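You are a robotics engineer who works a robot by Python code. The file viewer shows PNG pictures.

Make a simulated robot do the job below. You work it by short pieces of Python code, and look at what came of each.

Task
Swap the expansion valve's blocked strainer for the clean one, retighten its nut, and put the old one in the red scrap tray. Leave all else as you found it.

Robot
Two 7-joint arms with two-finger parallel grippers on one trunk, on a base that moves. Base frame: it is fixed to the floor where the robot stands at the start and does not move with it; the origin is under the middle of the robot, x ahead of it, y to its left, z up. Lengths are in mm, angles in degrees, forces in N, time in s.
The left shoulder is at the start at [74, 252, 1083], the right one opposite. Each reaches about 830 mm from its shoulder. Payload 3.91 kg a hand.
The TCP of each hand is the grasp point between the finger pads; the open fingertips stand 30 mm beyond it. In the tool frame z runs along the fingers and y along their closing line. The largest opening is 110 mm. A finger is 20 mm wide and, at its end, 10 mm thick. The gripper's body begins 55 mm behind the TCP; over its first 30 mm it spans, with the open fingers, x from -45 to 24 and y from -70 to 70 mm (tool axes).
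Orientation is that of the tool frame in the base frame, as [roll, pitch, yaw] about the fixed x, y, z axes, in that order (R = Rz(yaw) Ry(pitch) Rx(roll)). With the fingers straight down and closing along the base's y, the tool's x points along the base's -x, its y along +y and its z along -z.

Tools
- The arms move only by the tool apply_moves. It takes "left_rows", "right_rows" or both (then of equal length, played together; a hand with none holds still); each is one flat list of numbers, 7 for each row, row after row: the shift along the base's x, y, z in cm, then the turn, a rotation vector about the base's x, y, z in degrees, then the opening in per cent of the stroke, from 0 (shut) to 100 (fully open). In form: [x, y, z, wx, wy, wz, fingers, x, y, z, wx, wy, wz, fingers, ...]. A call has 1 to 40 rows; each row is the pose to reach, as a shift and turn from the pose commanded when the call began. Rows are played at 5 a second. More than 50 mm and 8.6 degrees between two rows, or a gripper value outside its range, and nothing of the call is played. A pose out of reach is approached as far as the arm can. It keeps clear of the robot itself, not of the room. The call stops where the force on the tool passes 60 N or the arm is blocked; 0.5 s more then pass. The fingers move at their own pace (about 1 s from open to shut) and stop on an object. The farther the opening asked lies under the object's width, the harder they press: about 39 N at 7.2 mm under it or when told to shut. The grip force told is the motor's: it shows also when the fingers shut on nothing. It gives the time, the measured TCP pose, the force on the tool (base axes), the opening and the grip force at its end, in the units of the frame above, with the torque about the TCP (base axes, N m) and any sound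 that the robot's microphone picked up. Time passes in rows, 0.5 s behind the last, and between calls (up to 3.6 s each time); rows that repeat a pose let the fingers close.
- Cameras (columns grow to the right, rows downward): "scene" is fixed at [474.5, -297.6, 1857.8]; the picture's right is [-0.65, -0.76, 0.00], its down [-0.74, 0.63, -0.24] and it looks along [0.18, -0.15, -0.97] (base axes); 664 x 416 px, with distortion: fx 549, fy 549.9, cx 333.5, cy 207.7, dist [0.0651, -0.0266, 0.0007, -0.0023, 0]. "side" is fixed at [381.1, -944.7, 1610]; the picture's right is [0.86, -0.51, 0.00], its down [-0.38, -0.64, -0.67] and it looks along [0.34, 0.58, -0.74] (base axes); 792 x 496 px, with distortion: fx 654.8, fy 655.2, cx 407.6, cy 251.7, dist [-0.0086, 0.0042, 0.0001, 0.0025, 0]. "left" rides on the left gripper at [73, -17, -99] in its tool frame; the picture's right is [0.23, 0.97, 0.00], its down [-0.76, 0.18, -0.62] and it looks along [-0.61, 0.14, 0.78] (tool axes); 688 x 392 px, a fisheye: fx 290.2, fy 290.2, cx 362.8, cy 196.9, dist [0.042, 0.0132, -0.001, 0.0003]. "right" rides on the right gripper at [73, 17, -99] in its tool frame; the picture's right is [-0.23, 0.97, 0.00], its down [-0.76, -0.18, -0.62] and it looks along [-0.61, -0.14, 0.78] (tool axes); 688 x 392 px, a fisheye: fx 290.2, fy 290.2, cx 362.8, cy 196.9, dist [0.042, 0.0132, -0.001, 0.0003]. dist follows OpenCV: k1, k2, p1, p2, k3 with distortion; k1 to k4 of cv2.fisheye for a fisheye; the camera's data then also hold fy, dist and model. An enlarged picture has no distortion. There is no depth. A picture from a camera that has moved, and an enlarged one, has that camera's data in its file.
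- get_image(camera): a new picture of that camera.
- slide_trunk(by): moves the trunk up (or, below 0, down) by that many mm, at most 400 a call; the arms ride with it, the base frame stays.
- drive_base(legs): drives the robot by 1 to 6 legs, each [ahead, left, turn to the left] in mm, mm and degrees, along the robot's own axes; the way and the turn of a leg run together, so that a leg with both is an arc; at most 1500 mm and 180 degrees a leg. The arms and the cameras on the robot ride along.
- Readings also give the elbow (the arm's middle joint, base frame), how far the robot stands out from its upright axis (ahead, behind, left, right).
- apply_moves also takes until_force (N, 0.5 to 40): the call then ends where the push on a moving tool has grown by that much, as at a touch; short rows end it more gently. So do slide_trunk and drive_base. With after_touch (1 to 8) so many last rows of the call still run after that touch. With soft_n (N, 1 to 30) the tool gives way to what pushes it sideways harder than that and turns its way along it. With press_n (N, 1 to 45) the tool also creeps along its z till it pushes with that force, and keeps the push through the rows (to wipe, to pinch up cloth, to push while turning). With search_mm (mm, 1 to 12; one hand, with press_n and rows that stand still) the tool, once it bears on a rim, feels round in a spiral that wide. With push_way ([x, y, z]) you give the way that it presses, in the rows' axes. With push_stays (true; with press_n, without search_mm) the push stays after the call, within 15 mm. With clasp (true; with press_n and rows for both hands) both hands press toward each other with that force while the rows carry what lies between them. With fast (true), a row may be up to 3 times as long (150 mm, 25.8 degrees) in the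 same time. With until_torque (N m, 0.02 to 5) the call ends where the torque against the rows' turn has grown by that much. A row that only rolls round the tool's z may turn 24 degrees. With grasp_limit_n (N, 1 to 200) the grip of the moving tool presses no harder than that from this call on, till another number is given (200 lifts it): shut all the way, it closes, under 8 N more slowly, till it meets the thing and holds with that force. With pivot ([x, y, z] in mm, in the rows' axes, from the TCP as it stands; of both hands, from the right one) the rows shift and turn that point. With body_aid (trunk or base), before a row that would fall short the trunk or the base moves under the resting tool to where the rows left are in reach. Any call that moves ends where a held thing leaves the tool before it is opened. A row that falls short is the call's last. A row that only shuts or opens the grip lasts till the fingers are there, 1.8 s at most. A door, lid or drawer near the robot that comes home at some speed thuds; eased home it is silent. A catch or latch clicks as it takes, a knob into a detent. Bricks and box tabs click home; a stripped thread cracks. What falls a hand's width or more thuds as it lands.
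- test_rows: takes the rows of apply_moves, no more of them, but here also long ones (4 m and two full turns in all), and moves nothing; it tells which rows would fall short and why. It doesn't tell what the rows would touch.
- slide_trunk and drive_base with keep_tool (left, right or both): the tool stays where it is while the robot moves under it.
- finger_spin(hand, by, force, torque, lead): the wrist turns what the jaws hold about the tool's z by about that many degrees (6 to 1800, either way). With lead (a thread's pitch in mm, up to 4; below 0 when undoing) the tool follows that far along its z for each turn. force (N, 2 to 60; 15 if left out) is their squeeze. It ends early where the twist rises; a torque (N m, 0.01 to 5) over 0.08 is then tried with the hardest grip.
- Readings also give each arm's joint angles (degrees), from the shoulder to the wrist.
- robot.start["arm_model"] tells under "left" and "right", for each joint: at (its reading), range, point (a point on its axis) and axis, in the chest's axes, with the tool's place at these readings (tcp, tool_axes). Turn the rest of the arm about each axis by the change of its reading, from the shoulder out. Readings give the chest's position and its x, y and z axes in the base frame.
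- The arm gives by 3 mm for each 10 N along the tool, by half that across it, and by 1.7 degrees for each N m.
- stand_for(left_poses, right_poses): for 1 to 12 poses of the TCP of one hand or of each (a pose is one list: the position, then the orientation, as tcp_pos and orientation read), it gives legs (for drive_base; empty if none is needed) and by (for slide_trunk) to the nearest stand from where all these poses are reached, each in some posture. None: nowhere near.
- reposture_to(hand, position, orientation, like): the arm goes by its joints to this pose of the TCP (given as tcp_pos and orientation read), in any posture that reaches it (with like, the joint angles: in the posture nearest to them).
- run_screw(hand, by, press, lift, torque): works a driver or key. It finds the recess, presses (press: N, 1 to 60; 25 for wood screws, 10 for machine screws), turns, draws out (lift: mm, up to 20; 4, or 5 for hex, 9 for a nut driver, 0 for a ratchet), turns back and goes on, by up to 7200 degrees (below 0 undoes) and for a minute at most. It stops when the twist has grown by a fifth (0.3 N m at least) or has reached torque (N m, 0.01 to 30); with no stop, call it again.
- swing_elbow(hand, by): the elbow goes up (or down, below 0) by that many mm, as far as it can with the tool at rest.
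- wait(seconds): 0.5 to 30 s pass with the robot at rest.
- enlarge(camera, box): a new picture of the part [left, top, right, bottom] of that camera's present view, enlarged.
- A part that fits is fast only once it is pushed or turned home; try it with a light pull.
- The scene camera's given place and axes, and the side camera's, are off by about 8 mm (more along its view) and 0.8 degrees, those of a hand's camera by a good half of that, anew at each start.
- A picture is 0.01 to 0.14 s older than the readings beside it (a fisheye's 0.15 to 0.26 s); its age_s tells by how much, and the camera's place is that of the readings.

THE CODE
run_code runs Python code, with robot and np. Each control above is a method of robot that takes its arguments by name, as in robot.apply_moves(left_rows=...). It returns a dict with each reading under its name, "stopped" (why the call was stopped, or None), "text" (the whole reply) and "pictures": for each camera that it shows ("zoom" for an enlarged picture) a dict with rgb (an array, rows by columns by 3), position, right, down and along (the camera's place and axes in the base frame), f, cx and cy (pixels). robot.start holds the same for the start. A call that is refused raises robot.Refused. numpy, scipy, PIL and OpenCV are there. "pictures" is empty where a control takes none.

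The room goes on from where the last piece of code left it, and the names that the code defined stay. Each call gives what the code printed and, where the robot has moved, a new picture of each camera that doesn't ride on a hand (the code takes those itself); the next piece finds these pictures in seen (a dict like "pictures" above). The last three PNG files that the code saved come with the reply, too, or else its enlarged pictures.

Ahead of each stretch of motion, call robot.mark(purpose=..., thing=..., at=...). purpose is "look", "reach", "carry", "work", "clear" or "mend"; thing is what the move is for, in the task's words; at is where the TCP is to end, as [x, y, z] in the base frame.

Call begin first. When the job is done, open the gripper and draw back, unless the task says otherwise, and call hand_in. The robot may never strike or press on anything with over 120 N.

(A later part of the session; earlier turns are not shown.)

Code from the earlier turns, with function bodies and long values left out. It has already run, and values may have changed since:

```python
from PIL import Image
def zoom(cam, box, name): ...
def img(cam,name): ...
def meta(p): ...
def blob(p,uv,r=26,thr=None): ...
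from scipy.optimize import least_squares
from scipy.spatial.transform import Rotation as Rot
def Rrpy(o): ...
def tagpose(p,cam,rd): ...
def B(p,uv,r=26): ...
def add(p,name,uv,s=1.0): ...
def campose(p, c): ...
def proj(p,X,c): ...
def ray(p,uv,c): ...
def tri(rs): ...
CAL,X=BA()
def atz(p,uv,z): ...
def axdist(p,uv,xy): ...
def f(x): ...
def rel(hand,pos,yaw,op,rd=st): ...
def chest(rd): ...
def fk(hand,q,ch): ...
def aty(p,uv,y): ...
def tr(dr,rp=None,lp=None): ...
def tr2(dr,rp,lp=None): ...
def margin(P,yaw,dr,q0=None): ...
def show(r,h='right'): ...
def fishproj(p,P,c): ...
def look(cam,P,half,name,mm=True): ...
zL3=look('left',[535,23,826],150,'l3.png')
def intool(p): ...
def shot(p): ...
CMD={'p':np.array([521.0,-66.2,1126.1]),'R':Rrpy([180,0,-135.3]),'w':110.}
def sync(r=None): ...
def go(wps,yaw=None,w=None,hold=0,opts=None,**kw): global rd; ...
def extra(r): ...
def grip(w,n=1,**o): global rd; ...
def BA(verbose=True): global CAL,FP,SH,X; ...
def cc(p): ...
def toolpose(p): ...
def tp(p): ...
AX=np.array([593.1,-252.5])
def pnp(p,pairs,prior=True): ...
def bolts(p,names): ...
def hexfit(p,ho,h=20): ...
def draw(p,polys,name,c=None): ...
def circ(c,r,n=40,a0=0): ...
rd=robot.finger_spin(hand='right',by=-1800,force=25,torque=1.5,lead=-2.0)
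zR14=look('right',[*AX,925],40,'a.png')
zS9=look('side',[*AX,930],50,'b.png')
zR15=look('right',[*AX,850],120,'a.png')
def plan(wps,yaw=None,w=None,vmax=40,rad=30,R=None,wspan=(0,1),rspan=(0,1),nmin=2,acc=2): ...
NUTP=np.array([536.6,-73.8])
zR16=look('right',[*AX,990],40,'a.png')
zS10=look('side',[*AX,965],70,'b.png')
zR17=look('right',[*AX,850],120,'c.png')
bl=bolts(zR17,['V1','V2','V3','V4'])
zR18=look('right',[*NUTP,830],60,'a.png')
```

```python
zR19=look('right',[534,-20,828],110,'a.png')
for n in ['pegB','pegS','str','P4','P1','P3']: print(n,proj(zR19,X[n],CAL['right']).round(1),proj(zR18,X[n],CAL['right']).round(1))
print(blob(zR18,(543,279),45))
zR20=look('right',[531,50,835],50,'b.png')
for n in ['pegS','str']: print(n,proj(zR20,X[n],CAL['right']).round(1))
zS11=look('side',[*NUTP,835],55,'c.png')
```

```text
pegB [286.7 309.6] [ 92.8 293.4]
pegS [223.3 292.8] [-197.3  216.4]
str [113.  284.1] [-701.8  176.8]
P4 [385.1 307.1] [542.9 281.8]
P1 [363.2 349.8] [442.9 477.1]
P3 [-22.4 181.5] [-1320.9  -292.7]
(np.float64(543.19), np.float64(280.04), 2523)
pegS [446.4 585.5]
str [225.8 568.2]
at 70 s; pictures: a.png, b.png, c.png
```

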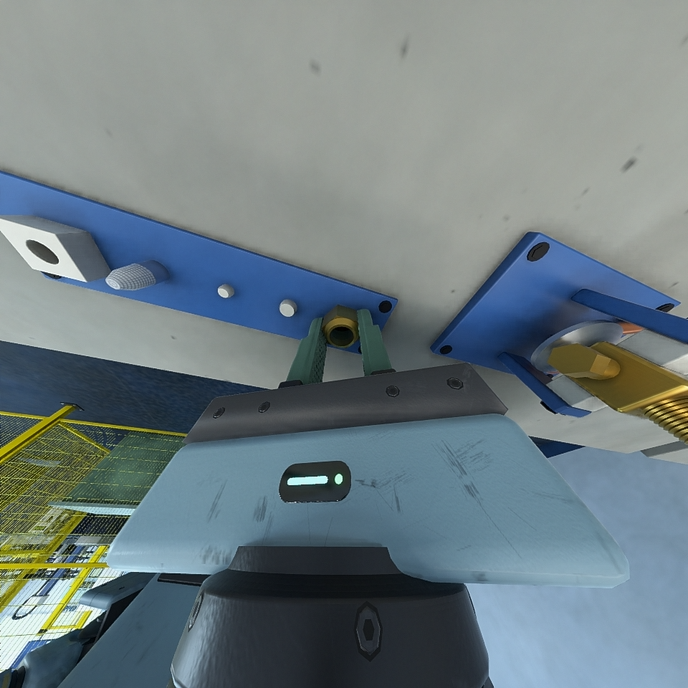

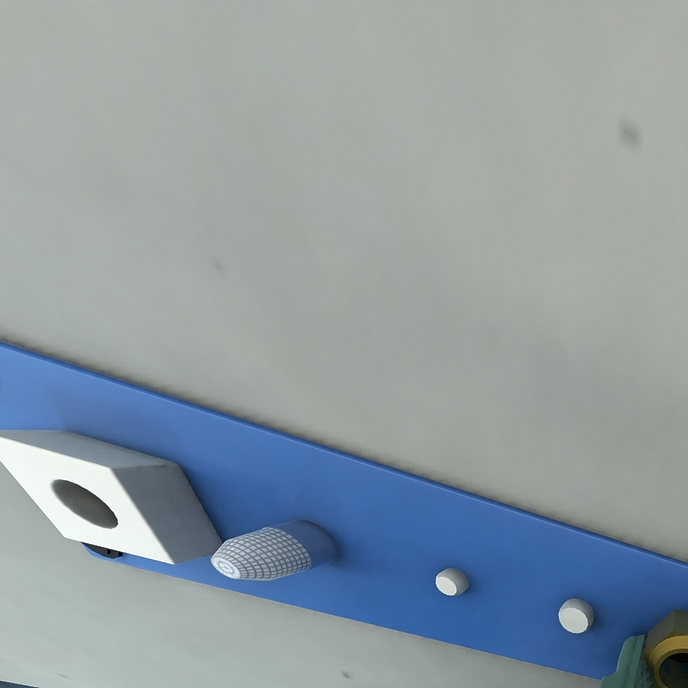

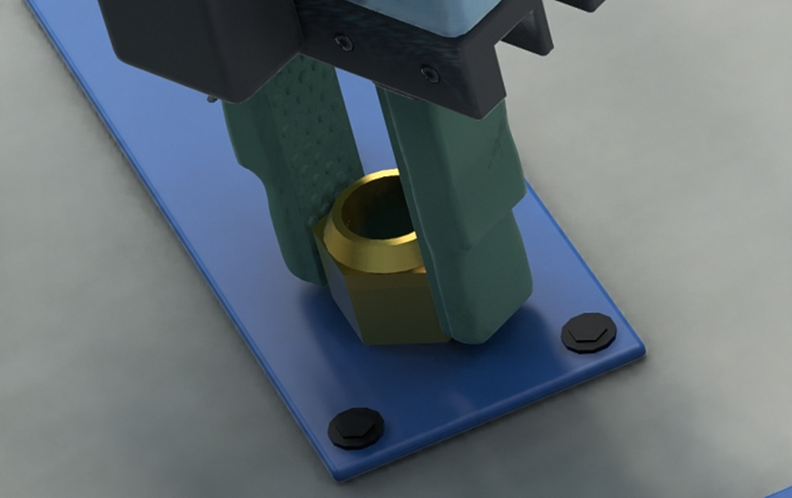

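```python
add(zR18,'P4',(543.2,280.0),2.5); add(zR18,'pegB',(94,295),2); add(zR20,'pegS',(448.5,584.5)); add(zR20,'str',(226.5,567))
add(zR19,'V3',B(zR19,(538,251),16),1.5); add(zR19,'V2',B(zR19,(446,349),10),1.5)
BA(); t_,R_=tp(zR18)
hx=hexfit(zR18,[((327,269),0,0),((322,319),0,1),((263,324),-1,0),((252,379),-1,1),((414,297),1,0),((364,472),3,1),((281,453),-2,1)])
def r_(p,uv): return ray(p,uv,cc(p))
print('plate corner',tri([r_(zR18,(601,251)),r_(zS11,(645,349))]))
for uv,k in [((365,345),3),((450,342),2),((330,294),4)]:
    a=np.radians(60*k+hx[3]); P=t_+R_@[hx[0]+17.32*np.cos(a),hx[1]+17.32*np.sin(a),hx[2]]; print(P.round(1),proj(zS11,P,CAL['side']).round(1),uv)
```

```text
rms 0.33 max 1.09 finger [-0.1 -0.2  0.1  0.4  0.7  0.2 -0.3 -0.6 -0.  -0.7  0.4 -0.  -0.2  0.5] [ 9.76 29.93  0.72]
scene [-2.47 -0.32  2.66 -0.05 -0.37  0.13] [3.11 3.11 2.37 0.18 0.18 0.12]
side [ 1.8   5.74  1.81 -0.31  0.1  -0.01] [2.11 1.53 2.71 0.09 0.12 0.1 ]
left [ 1.14 -0.57 -2.8   0.09  0.01  0.14] [0.97 1.17 1.05 0.15 0.13 0.12]
right [ 1.29 -2.01 -0.45  0.19  0.29 -0.64] [0.26 0.4  0.71 0.09 0.09 0.08]
P1 [ 511.5 -106.5  823.2] [0.4 0.4 0.9]
P2 [500.7 155.9 823.2] [0.7 0.8 0.9]
P3 [552.9 158.3 823.2] [0.7 0.8 0.9]
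P4 [ 563.6 -104.3  823.2] [0.4 0.4 0.9]
V1 [ 550.6 -325.5  829.1] [0.4 0.4 0.9]
V2 [ 544.8 -183.3  829.1] [0.4 0.4 0.9]
V3 [ 637.  -179.6  829.1] [0.4 0.4 0.9]
V4 [ 642.7 -321.8  829.1] [0.5 0.5 0.9]
hole [528.1 126.3 839.3] [0.7 0.8 1. ]
pegB [534.5 -23.9 828.9] [0.5 0.5 0.9]
pegS [532.4  26.  828.6] [0.5 0.6 0.9]
str [530.2  76.2 853.3] [0.6 0.6 0.9]
tube [ 593.3 -252.6  978.9] [0.4 0.4 0.9]
left [ 321.1  131.7 1221.2] [-0.38  0.04 -0.04 -0.03 -0.07  0.01]
left [ 359.   -37.7 1221.6] [ 0.46 -0.08 -0.03  0.05  0.08  0.01]
right [ 289.2 -300.5 1225.1] [-0.63 -0.    0.11  0.02 -0.09  0.  ]
right [ 457.3 -106.4 1225.2] [ 0.15  0.7   0.57 -0.03  0.01 -0.03]
right [ 522.4 -237.4 1113.9] [-0.43 -0.04 -0.91 -0.01  0.11 -0.15]
right [608.4 -49.1 955.3] [-0.03  0.01 -0.38  0.01  0.02  0.02]
right [ 665.6 -227.3 1120.5] [-0.06 -0.44  0.6   0.02 -0.04  0.01]
right [ 666.9 -228.4 1054.9] [-0.11  0.16  0.23 -0.03 -0.03  0.01]
plate centre [ 593.8 -252.6  829.1]
tool [537.15 -73.26 857.  ] [-179.74    0.25   32.12] tip20 [537.03 -73.23 837.  ]
hex in tool x,y,zbottom,ang,h [ 0.64  0.37 31.43  0.07 19.36] [-0.3  0.9  0.8  0.2  0.5  0.8  0.5 -1.2 -1.1 -1.5  1.1  1.5 -1.6 -0.6]
plate corner [ 572.22439503 -112.73248077  820.95779607]
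[523.  -82.4 825.6] [365.7 330.1] (365, 345)
[538.3 -90.5 825.5] [448.6 327.6] (450, 342)
[522.4 -65.1 825.7] [334.5 282.6] (330, 294)
at 70 s; pictures: none, as the robot has not moved
```

```python
zS12=look('side',[*NUTP,835],45,'c.png')
pol=[([t_+R_@v for v in circ([hx[0],hx[1],z],17.32,6,hx[3])],(255,0,0)) for z in (hx[2],hx[2]-hx[4])]
for y in (-15.6,15.6): pol.append(([t_+R_@v for v in [[9.8,y,0],[9.8,y,30],[-9.8,y,30],[-9.8,y,0]]],(255,255,0)))
pol+=[(circ(X[n],5.65),(0,255,255)) for n in ('P1','P4')]
draw(zS12,pol,'a.png')
```

```text
at 70 s; pictures: c.png, a.png
```

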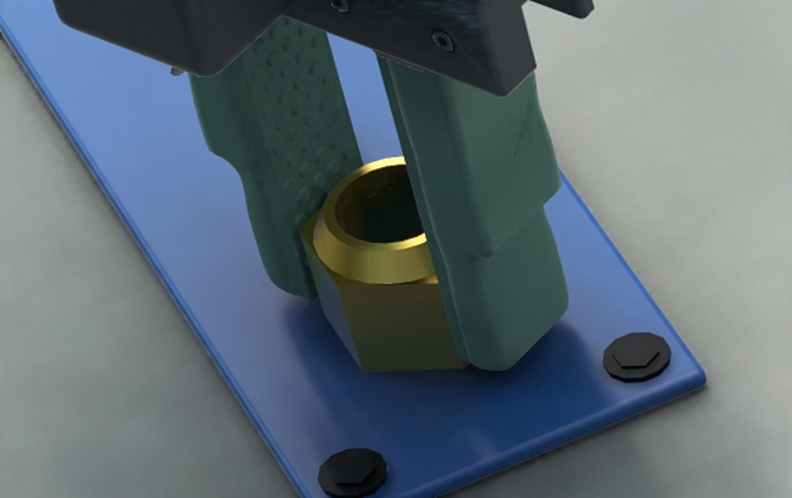

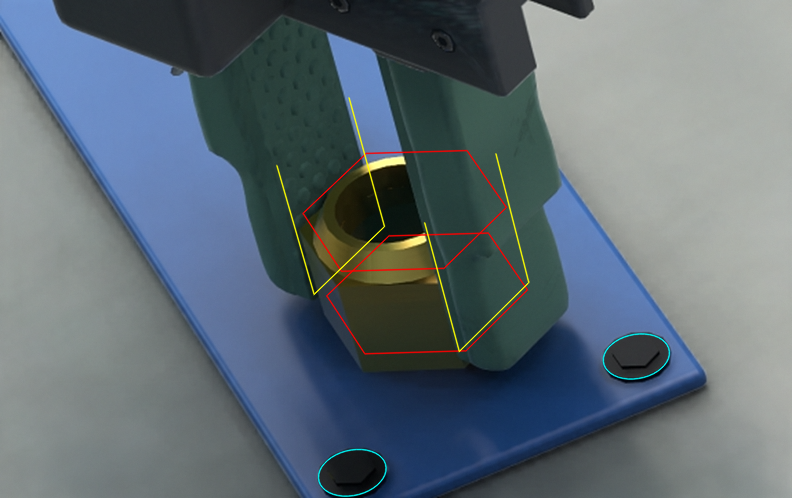

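```python
def sync(r=None):
    # after a stop on a vertical line only the height is unknown
    r=r or rd; cam=robot.get_image(camera='right')['pictures']['right']['position']
    CMD['p']=np.array([CMD['p'][0],CMD['p'][1],(r['right_tcp_pos'][2]+cam[2]-99)/2])
CMD.update(p=np.array([537.2,-73.2,856.2]),R=Rrpy([-179.78,0.25,32.2]))
AX=np.array([593.5,-252.6])
robot.mark(purpose='clear',thing="the expansion valve's nut",at=[537.2,-73.2,900])
grip(40)
robot.mark(purpose='reach',thing="the valve's copper tube",at=[*AX,984])
go([[537.2,-73.2,1045],[*AX,1045],[*AX,1000]],yaw=2.3,w=34,rad=[130,30],rspan=(0.15,0.9),wspan=(0.3,0.8))
def vp(name='c.png',names=('V1','V2','V3','V4')):
    p=look('right',[*AX,850],120,name); bl=bolts(p,names)
    t,R=pnp(p,[(X[n],uv) for n,uv in bl],prior=False); p['bl']=bl; return p,t,R
zR21,t_,R_=vp()
zR22=look('right',[*AX,970],40,'a.png')
zS13=look('side',[*AX,955],60,'b.png')
```

```text
t 70.8 stop None | pos [536.6, -72.4, 857.4] ori [-179.7, 0.2, 32.3] F [-0.6, -0.4, 0.7] M [0.0, -0.03, 0.02] w 39.8 ff 0.0 q [-3.7, 120.9, 16.4, 133.8, 94.8, -57.0, -111.5]
   > right_mean force: [-0.38, 0.02, -0.08]
   > right joints allow a turn about the tool's z of: [290.0, -60.0]
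t 73.7 stop None | pos [594.7, -255.2, 999.9] ori [-179.9, 0.2, 2.8] F [-0.1, 0.5, -0.4] M [0.02, 0.04, 0.0] w 35.7 ff 0.1 q [79.5, 120.2, -42.2, 126.4, 111.9, -86.5, -124.1]
   > right joints allow a turn about the tool's z of: [310.0, -50.0]
   cmd [ 593.5 -252.6 1000. ] rows 12
V1 [519.8 390.6] [518.9 391.5 406. ] 458
V2 [225.9 448.4] [227.6 448.4 321. ] 375
V3 [148.3 242.3] [151.4 245.  648. ] 704
V4 [510.1 152.6] [509.2 156.7 839. ] 900
pnp [-0.08  0.2  -2.74 -0.04 -0.03 -0.05] [-0.2  0.2  0.3  0.5 -0.  -0.3 -0.  -0.2]
tool [ 595.81 -253.89 1003.25] [-179.8     0.17    2.74] tip20 [ 595.75 -253.83  983.25]
at 74 s; pictures: scene, side, c.png, a.png, b.png
```

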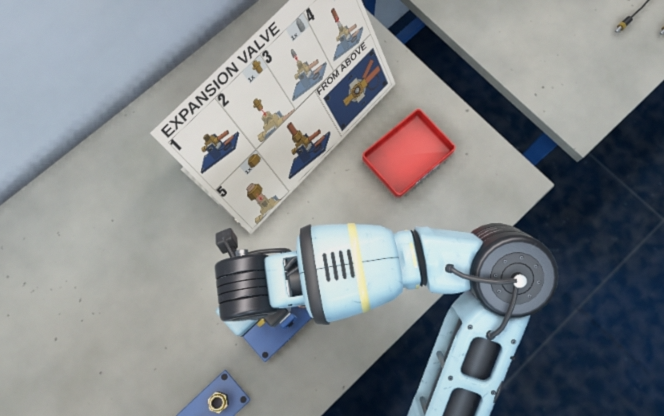

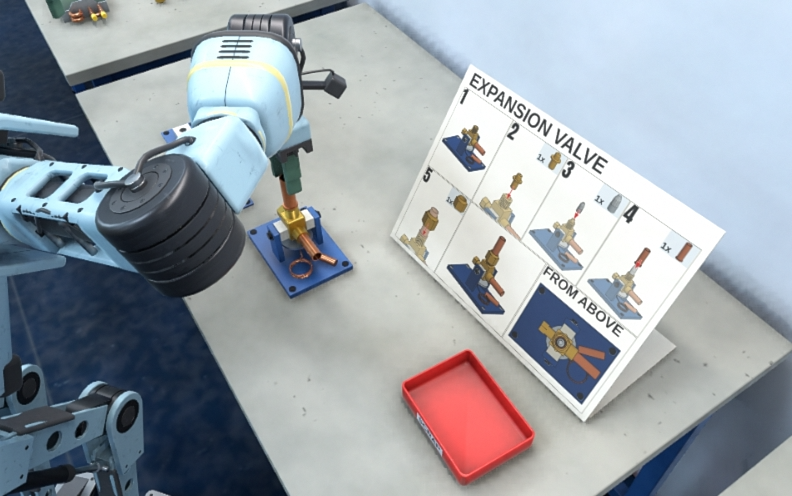

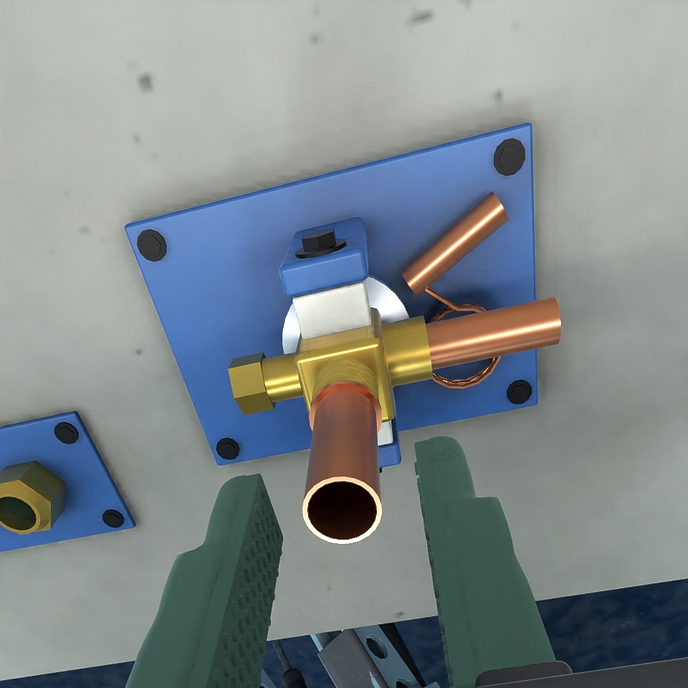

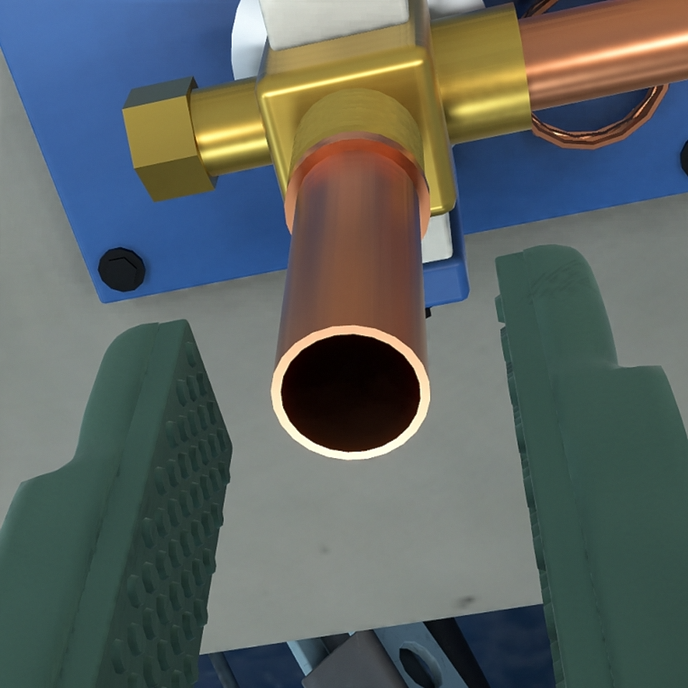

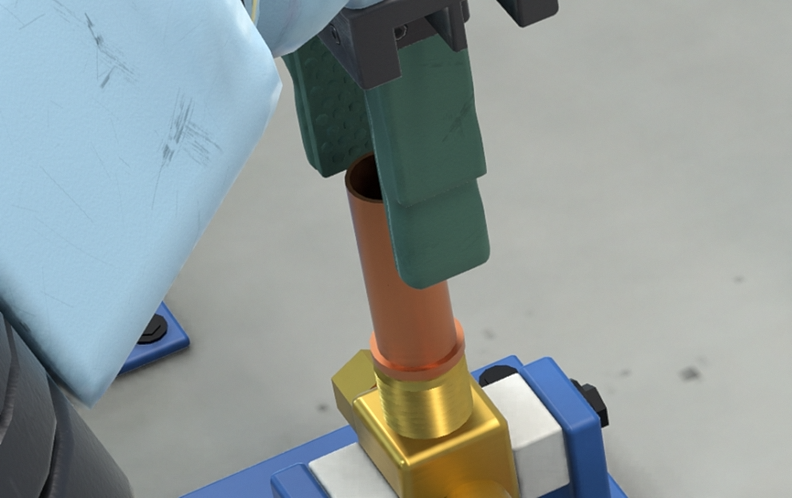

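```python
CMD.update(p=np.array([595.1,-253.9,1000.0]),R=Rrpy([-179.85,0.17,2.7]))
go([[*AX,983]],yaw=2.3,w=26,vmax=9,hold=1)
zR21,t_,R_=vp()
zR22=look('right',[*AX,965],35,'a.png')
zS13=look('side',[*AX,955],50,'b.png')
def fingers(t,R,w,col=(255,255,0)): return [([t+R@v for v in [[9.8,y,0],[9.8,y,30],[-9.8,y,30],[-9.8,y,0]]],col) for y in (-w/2-.7,w/2+.7)]
draw(zS13,fingers(t_,R_,rd['right_grip_width'])+[(circ(X['tube'],9.25),(0,255,255)),(circ([*AX,926],11.4),(0,255,255))],'b.png')
draw(zR22,fingers(t_,R_,rd['right_grip_width'])+[(circ(X['tube'],9.25),(0,255,255)),(circ([*AX,926],11.4),(0,255,255))],'a.png')
```

```text
t 74.6 stop None | pos [591.4, -252.3, 984.4] ori [-179.9, 0.1, 2.3] F [-0.1, -0.8, 0.1] M [-0.01, 0.04, 0.02] w 25.7 ff 0.1 q [79.1, 120.0, -44.6, 128.0, 110.1, -83.8, -122.7]
   > right joints allow a turn about the tool's z of: [310.0, -50.0]
   cmd [ 593.5 -252.6  983. ] rows 4
V1 [514.4 383.8] [514.1 385.2 386. ] 429
V2 [229.5 440.9] [231.1 441.9 303. ] 347
V3 [151.5 242.2] [153.8 245.6 629. ] 674
V4 [506.6 151.4] [505.6 155.  835. ] 880
pnp [ 0.29 -0.11 -1.83  0.02 -0.15  0.04] [-0.2 -0.1  0.1  0.4 -0.  -0.3  0.1  0. ]
tool [ 592.95 -252.12  985.33] [-179.87    0.1     2.28] tip20 [ 592.92 -252.07  965.33]
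at 75 s; pictures: scene, side, c.png, b.png, a.png
```

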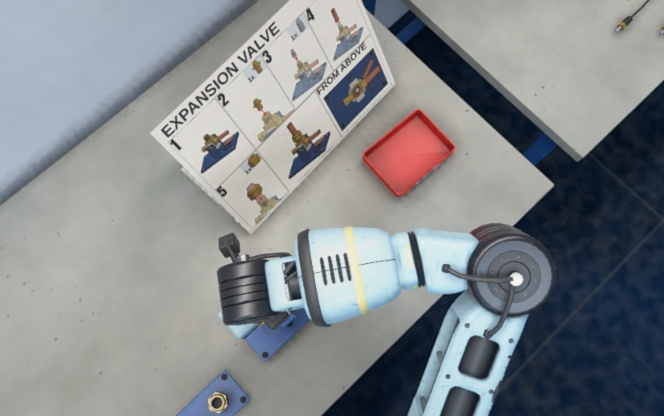

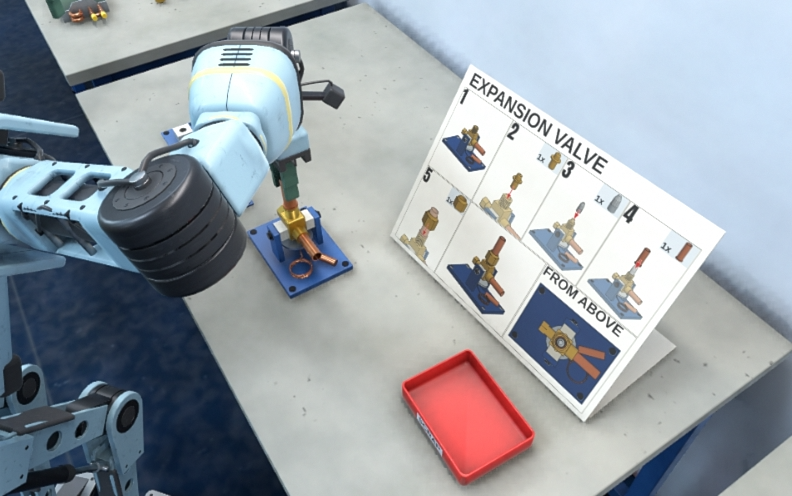

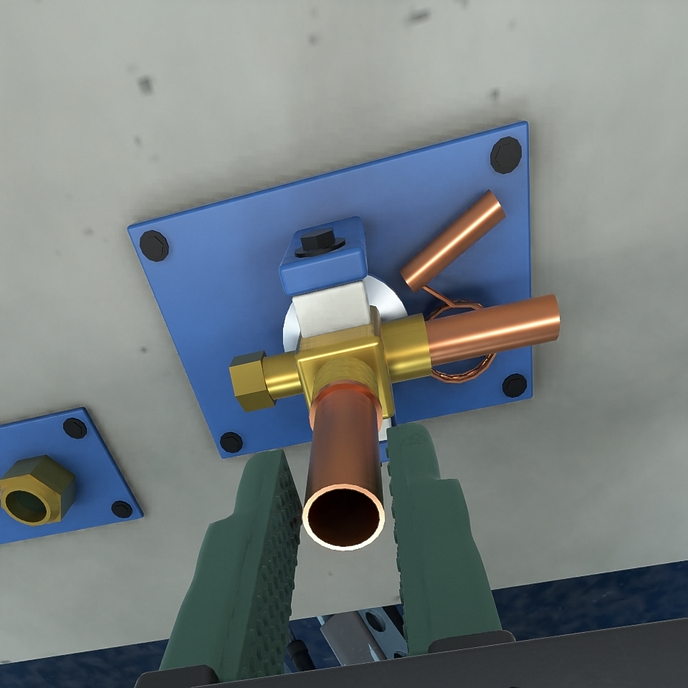

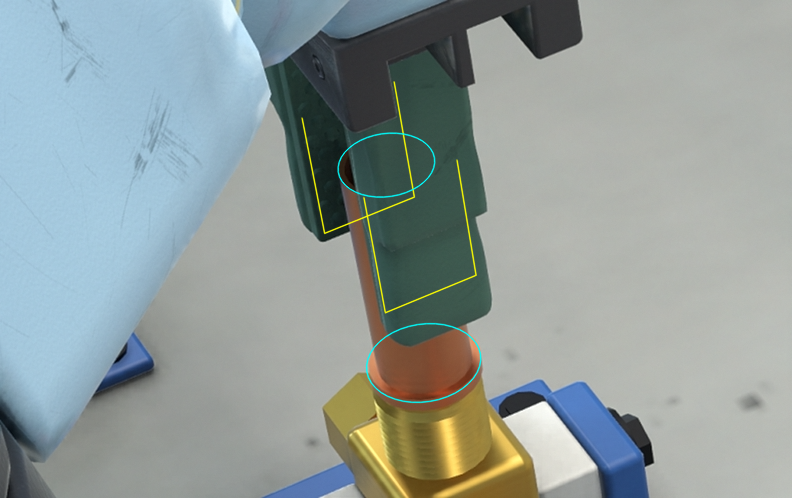

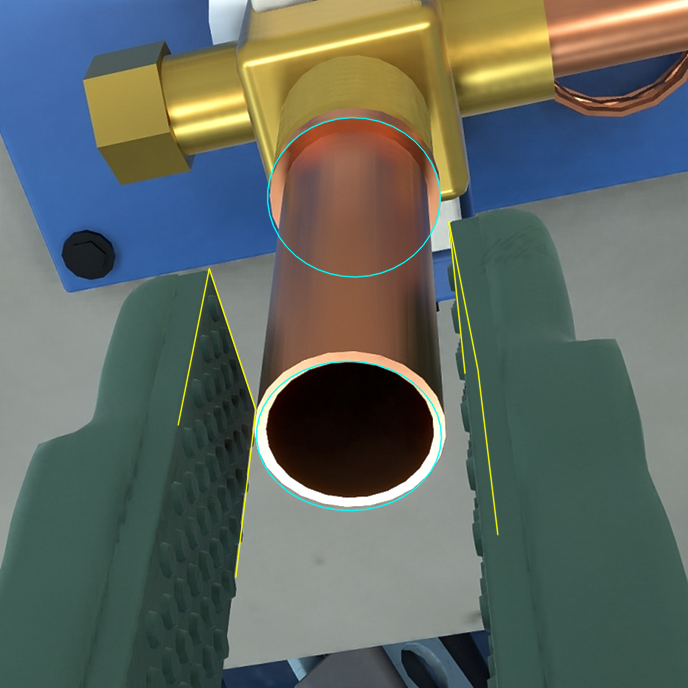

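```python
AX=np.array([593.6,-252.6])
CMD.update(p=np.array([593.0,-252.1,983.3]))
def close_at(P,lim,n=5):
    global rd
    d=(np.array(P)-CMD['p'])/10
    rd=robot.apply_moves(right_rows=[*map(float,d),0,0,0,0]*n,grasp_limit_n=lim); CMD.update(p=np.array(P,float),w=0.); show(rd); extra(rd)
close_at([*AX,983.3],18,4)
zR23=look('right',[*AX,965],35,'t1.png'); zR23v,tT0,RT0=vp('t2.png')
if 15<rd['right_grip_width']<20 and rd['right_finger_force']>10:
    robot.mark(purpose='carry',thing="the valve's copper tube",at=[*X['pegB'][:2],882])
    go([[*AX,1031]],vmax=13)
zR24,t_,R_=vp('c.png')
zR25=look('right',[*AX,975],45,'a.png')
zS14=look('side',[*AX,955],55,'b.png')
```

```text
t 76.0 stop None | pos [592.7, -253.0, 982.9] ori [179.8, -0.1, 2.3] F [0.0, 1.0, -0.1] M [-0.02, -0.01, 0.03] w 18.3 ff 14.7 q [79.0, 120.0, -44.8, 128.0, 109.6, -83.6, -122.7]
   > right_mean force: [-0.03, -0.01, 0.12]
   > right joints allow a turn about the tool's z of: [310.0, -50.0]
V1 [515.8 387. ] [517.7 387.2 389. ] 426
V2 [231.2 444.2] [232.2 444.9 304. ] 346
V3 [153.  246.8] [153.8 247.7 630. ] 666
V4 [506.6 156.8] [508.3 156.5 843. ] 864
pnp [-0.23 -0.58  0.51 -0.04 -0.1   0.07] [-0.2  0.1  0.3  0.3  0.  -0.3 -0.1 -0. ]
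tool [ 593.67 -252.78  982.52] [179.88  -0.22   2.26] tip20 [ 593.75 -252.82  962.52]
t 77.6 stop None | pos [590.7, -252.2, 1030.1] ori [179.9, -0.2, 2.4] F [-0.5, 1.1, 0.2] M [-0.02, 0.01, 0.0] w 18.3 ff 14.8 q [79.0, 120.4, -36.2, 124.9, 115.0, -91.0, -123.2]
   > right joints allow a turn about the tool's z of: [310.0, -50.0]
   cmd [ 593.6 -252.6 1031. ] rows 7
V1 [524.7 389. ] [523.9 394.5 467. ] 508
V2 [219.7 454.1] [218.2 459.2 375. ] 422
V3 [141.5 236.1] [139.6 242.2 705. ] 751
V4 [510.1 139.6] [508.8 145.8 902. ] 940
pnp [ 0.62 -2.03  0.71  0.12 -0.02 -0.  ] [-0.4 -0.1  0.3  0.5  0.2 -0.3 -0.  -0.1]
tool [ 592.43 -252.19 1029.  ] [179.78  -0.25   2.27] tip20 [ 592.52 -252.27 1009.  ]
at 78 s; pictures: scene, side, c.png, a.png, b.png
```

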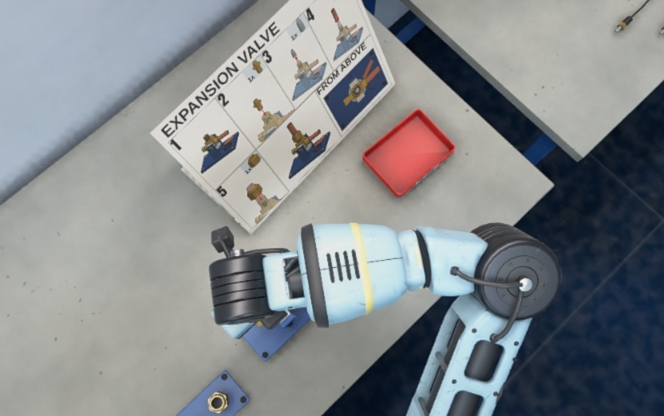

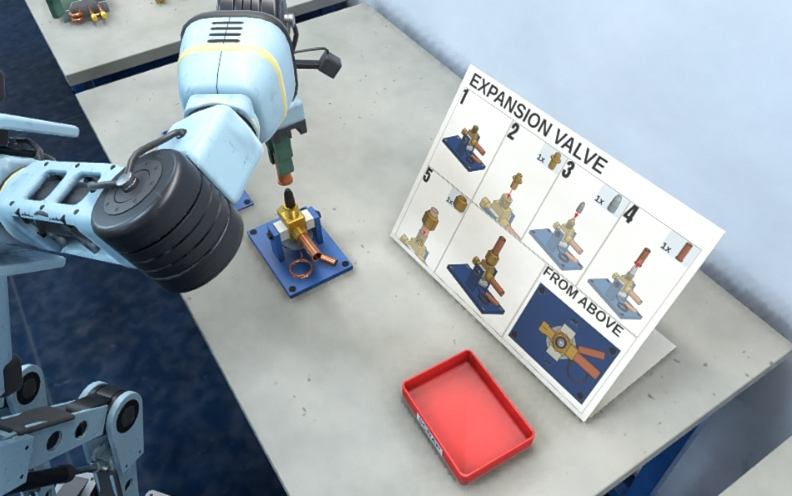

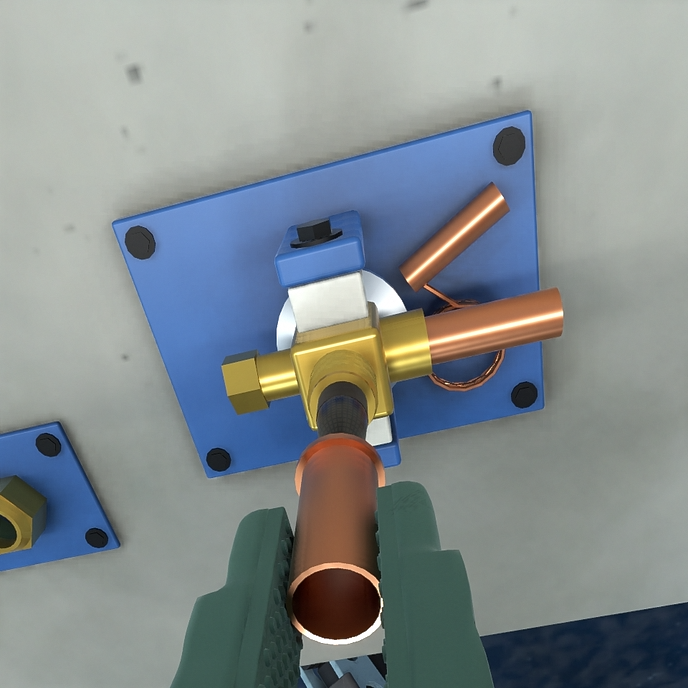

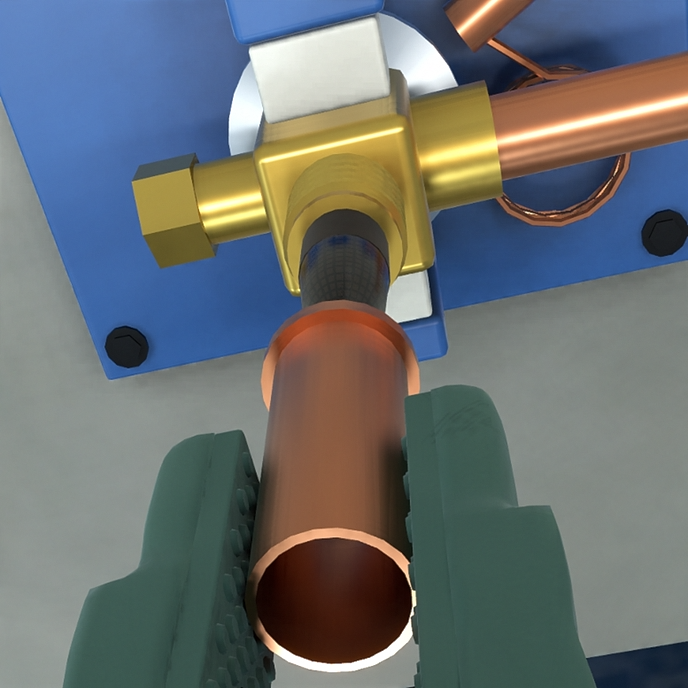

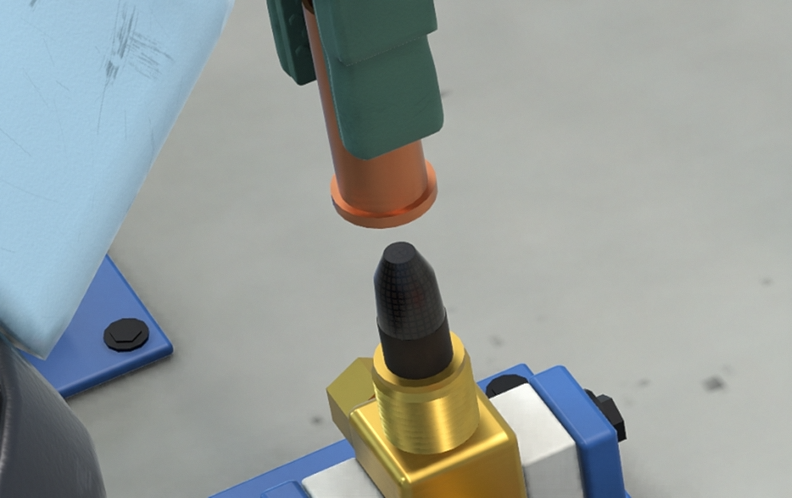

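```python
print('old str top',axdist(zS14,(399.5,251),AX),'collar',axdist(zS14,(378,325),AX),axdist(zS14,(447,315),AX),axdist(zS14,(384,360),AX),axdist(zS14,(453,352),AX))
for n,uv in zR23v['bl']: add(zR23v,n,uv)
PB=X['pegB'][:2]
go([[*PB,1025],[*PB,893]],rad=85,vmax=40,hold=1)
zR26=look('right',[*PB,835],75,'a.png')
for n in ['pegB','pegS','str','P4','P1']: print(n,proj(zR26,X[n],CAL['right']).round(1))
zS15=look('side',[*PB,840],35,'b.png')
zL5=look('left',[*PB,835],30,'c.png')
```

```text
old str top (0.08, 955.2) collar (7.57, 934.8) (-7.59, 934.4) (7.72, 924.2) (-7.49, 923.2)
t 80.6 stop None | pos [530.8, -22.3, 891.8] ori [179.7, 0.0, 2.3] F [0.1, -1.0, 0.2] M [-0.01, -0.01, 0.0] w 17.6 ff 18.4 q [-4.6, 133.7, 22.3, 129.4, 107.0, -53.4, -81.7]
   > right joints allow a turn about the tool's z of: [260.0, -90.0]
   cmd [534.5 -23.9 893. ] rows 12
pegB [348.3 375.1]
pegS [173.  411.4]
str [-30.6 495.4]
P4 [664.7 192.9]
P1 [651.1 393. ]
at 81 s; pictures: scene, side, a.png, b.png, c.png
```

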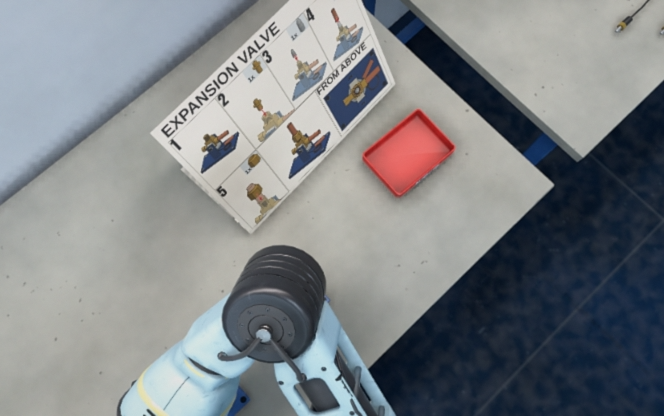

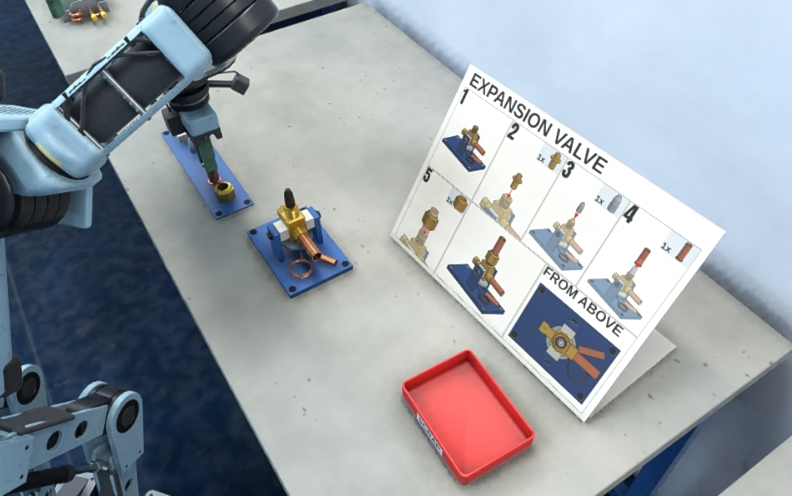

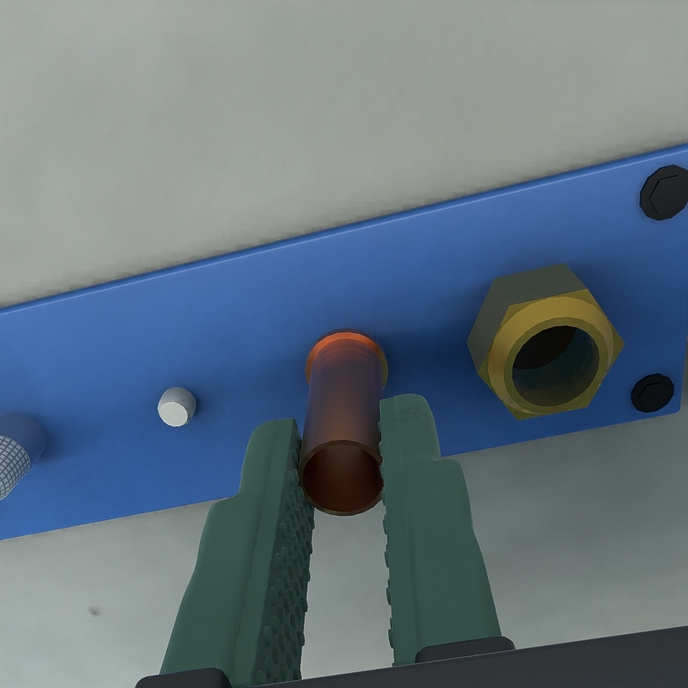

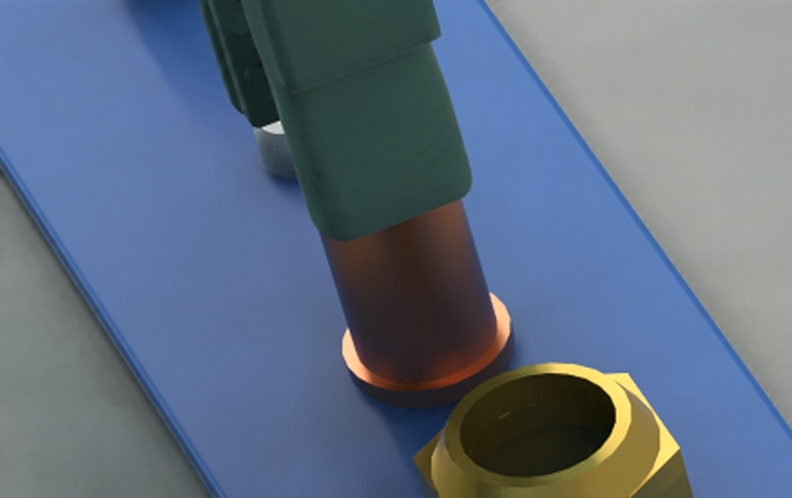

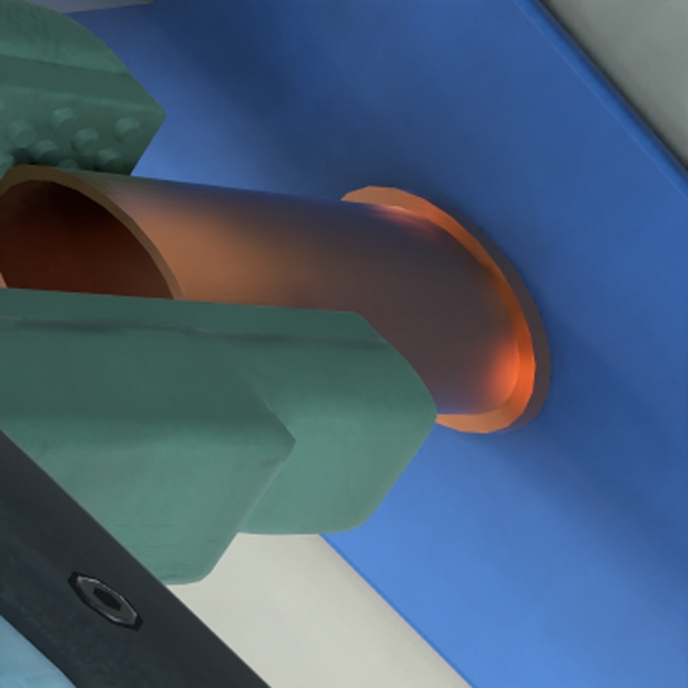

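```python
t_,R_=pnp(zR26,[(X['pegS'],(173.7,413.7)),(X['P1'],B(zR26,(652,393),30)),(X['P4'],(665.5,192.5))],prior=False)
def ringfit(views,r,x0,fixr=True):
    # views: (picture, [pixels on the circle], dz)
    def f(x):
        out=[]
        for p,uvs,dz in views:
            for uv in uvs:
                o,d=ray(p,uv,cc(p)); q=o+d*(x[2]+dz-o[2])/d[2]; out.append(np.linalg.norm(q[:2]-x[:2])-(r if fixr else x[3]))
        return out
    s=least_squares(f,list(x0)+([] if fixr else [r])); print('ring',s.x.round(2),np.round(s.fun,2)); return s.x
print(shot(zL5),shot(zL3))
ringfit([(zS15,[(342,346),(511,323),(430,388),(360,375),(497,358)],0),(zR26,[(307,372),(388,370),(347,332),(318,345),(376,344)],0)],11.3,[*PB,835],False)
print(t_+R_@[0,0,57])
pol=[(circ(X['pegB'],6),(0,255,255)),(circ([*PB,822],7),(0,255,255)),(circ(t_+R_@[0,0,57],11.3),(255,0,0)),(circ(X['pegS'],4),(0,255,255))]
draw(zS15,pol,'a.png'); draw(zL5,pol,'b.png'); draw(zR26,pol,'c.png')
```

```text
pnp [-0.7  -0.68  0.19 -0.09  0.08  0.31] [-0.2 -0.3  0.7 -0.1 -0.4  0.3]
tool [532.78 -22.62 891.33] [179.42   0.13   2.05] tip20 [532.74 -22.82 871.33]
('left', (np.float64(321.4), np.float64(131.3), np.float64(1221.1))) ('left', (np.float64(321.1), np.float64(131.7), np.float64(1221.2)))
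ring [534.25 -23.45 825.62  11.1 ] [ 0.25  0.07 -0.12 -0.06  0.26 -0.11 -0.14  0.13 -0.15 -0.13]
[532.67179706 -23.19539856 834.32836686]
at 81 s; pictures: a.png, b.png, c.png
```

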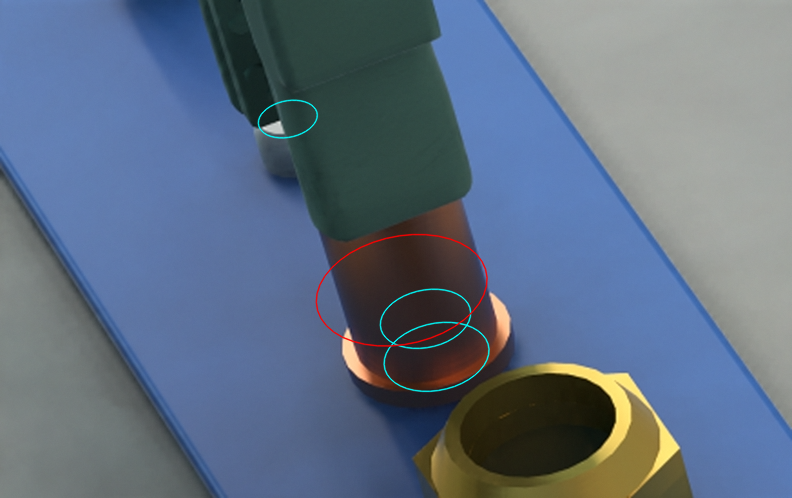

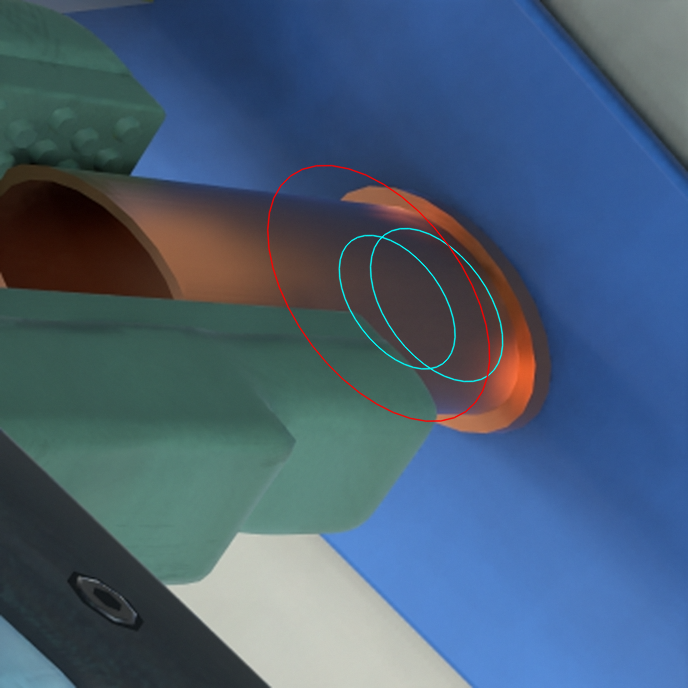

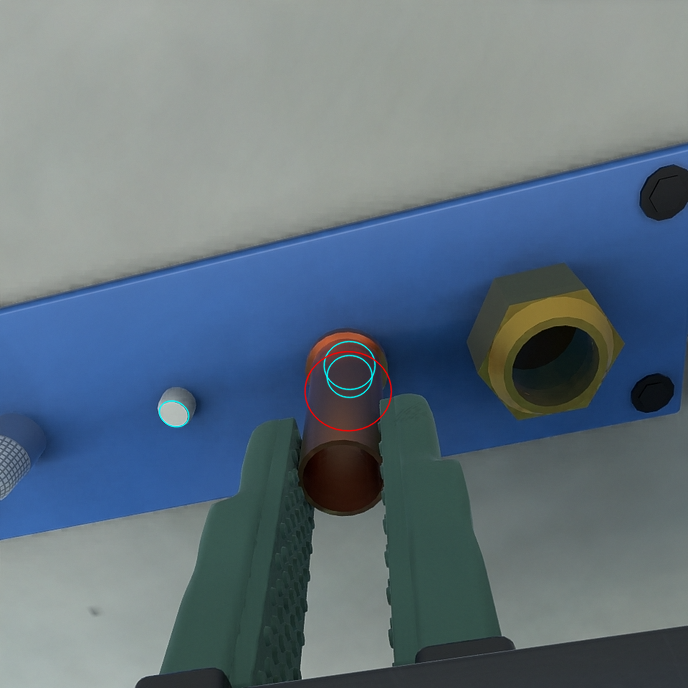

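```python
zR27=look('right',[*PB,865],35,'a.png')
def ringtool(p,uvs,r,z0=10):
    q=intool(p)
    def f(x):
        out=[]
        for uv in uvs:
            o,d=ray(q,uv,CAL['right']); P=o+d*(x[2]-o[2])/d[2]; out.append(np.linalg.norm(P[:2]-x[:2])-r)
        return out
    s=least_squares(f,[0,0,z0]); print('ring in tool',s.x.round(2),np.round(s.fun,2)); return s.x
ringtool(zR25,[(248,600),(335,528),(335,672),(274,549),(396,548),(274,651)],9.25)
ringtool(zR26,[(299,478),(342,439),(342,516),(312,450),(372,450),(312,505)],9.25)
Image.fromarray(zR23['rgb']).save('b.png')
zS16=look('side',[*PB,860],55,'c.png')
```

```text
ring in tool [2.83 0.64 0.66] [-0.05  0.09  0.01 -0.01 -0.06  0.03]
ring in tool [ 3.07  0.34 11.6 ] [-0.19  0.24  0.08  0.05 -0.21  0.03]
at 81 s; pictures: a.png, b.png, c.png
```

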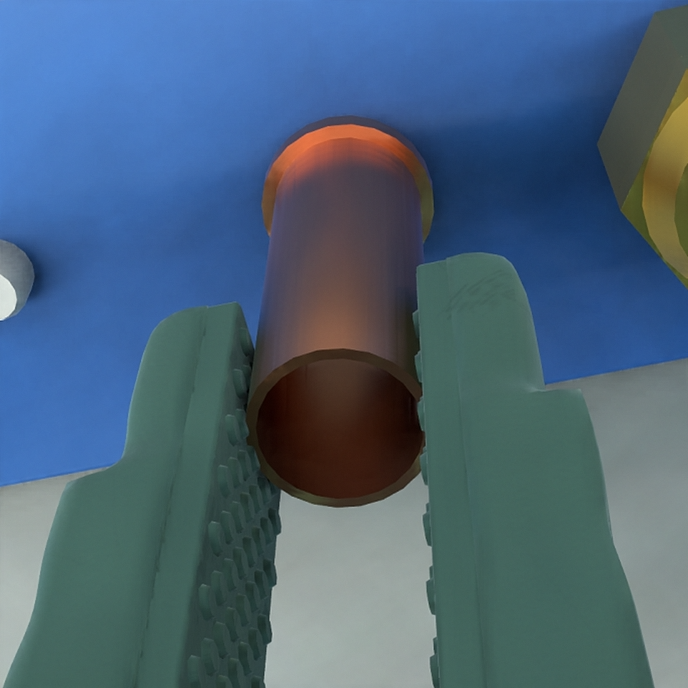

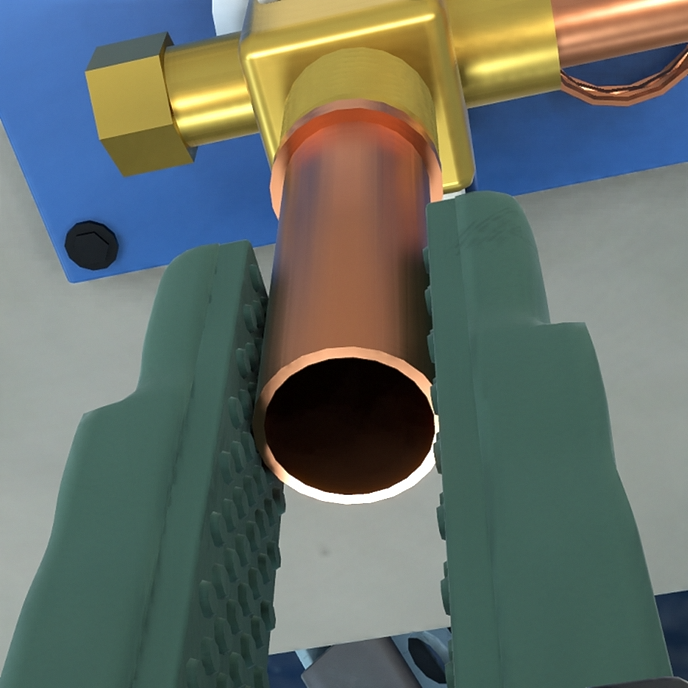

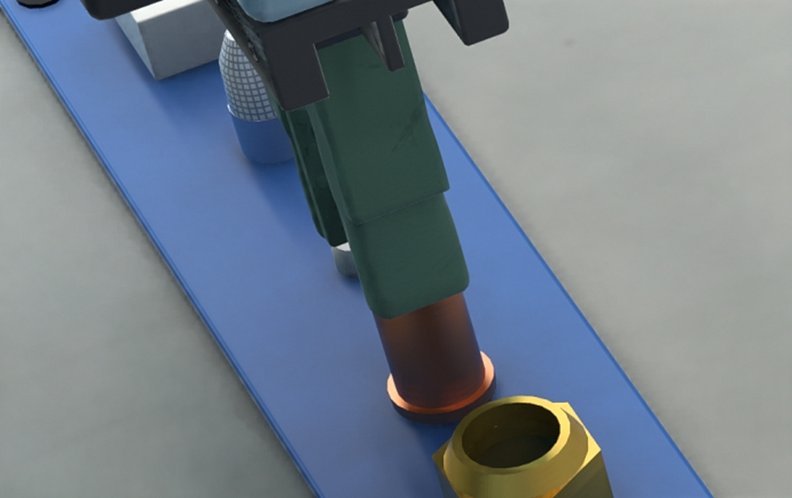

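```python
TUBE_CMD=CMD['p'].copy(); TUBE_R=CMD['R'].copy()
robot.mark(purpose='clear',thing="the valve's copper tube",at=[*PB,925])
grip(30,grasp_limit_n=200)
zR28=look('right',[*PB,865],35,'t3.png')
CMD.update(p=CMD['p']+[-0.3,0,-0.7],R=Rrpy([179.85,-0.1,2.3]))
robot.mark(purpose='reach',thing="the blocked strainer",at=[*AX,957])
go([[*CMD['p'][:2],1025],[*AX,1015],[*AX,976]],yaw=2.3,rad=[95,25],rspan=(0.15,0.9))
zR29,t_,R_=vp()
zR30=look('right',[*AX,945],35,'a.png')
zS17=look('side',[*PB,850],70,'b.png')
```

```text
t 81.2 stop None | pos [530.9, -22.3, 891.8] ori [179.7, 0.0, 2.3] F [0.4, 0.0, -1.0] M [0.01, 0.01, 0.01] w 29.8 ff 0.1 q [-4.6, 133.7, 22.3, 129.4, 107.0, -53.4, -81.7]
   > right_mean force: [-0.75, -0.1, -0.01]
   > right joints allow a turn about the tool's z of: [260.0, -90.0]
t 84.2 stop None | pos [592.0, -254.6, 976.4] ori [180.0, 0.1, 2.2] F [-0.7, -0.3, -0.2] M [-0.02, 0.01, 0.01] w 29.8 ff 0.1 q [78.6, 120.6, -45.8, 128.2, 109.6, -82.3, -123.2]
   > right joints allow a turn about the tool's z of: [310.0, -50.0]
   cmd [ 593.6 -252.6  976. ] rows 12
V1 [517.8 383.6] [516.8 383.8 368. ] 417
V2 [236.6 440.6] [238.7 439.9 280. ] 336
V3 [156.4 245.2] [160.3 247.7 600. ] 661
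V4 [508.2 154.2] [506.8 157.9 805. ] 869
pnp [-0.23  0.88 -3.04  0.04 -0.05  0.03] [ 0.2  0.  -0.2 -0.1  0.   0.1]
tool [ 592.89 -255.08  980.2 ] [179.91   0.08   2.2 ] tip20 [ 592.87 -255.11  960.2 ]
at 84 s; pictures: scene, side, c.png, a.png, b.png
```

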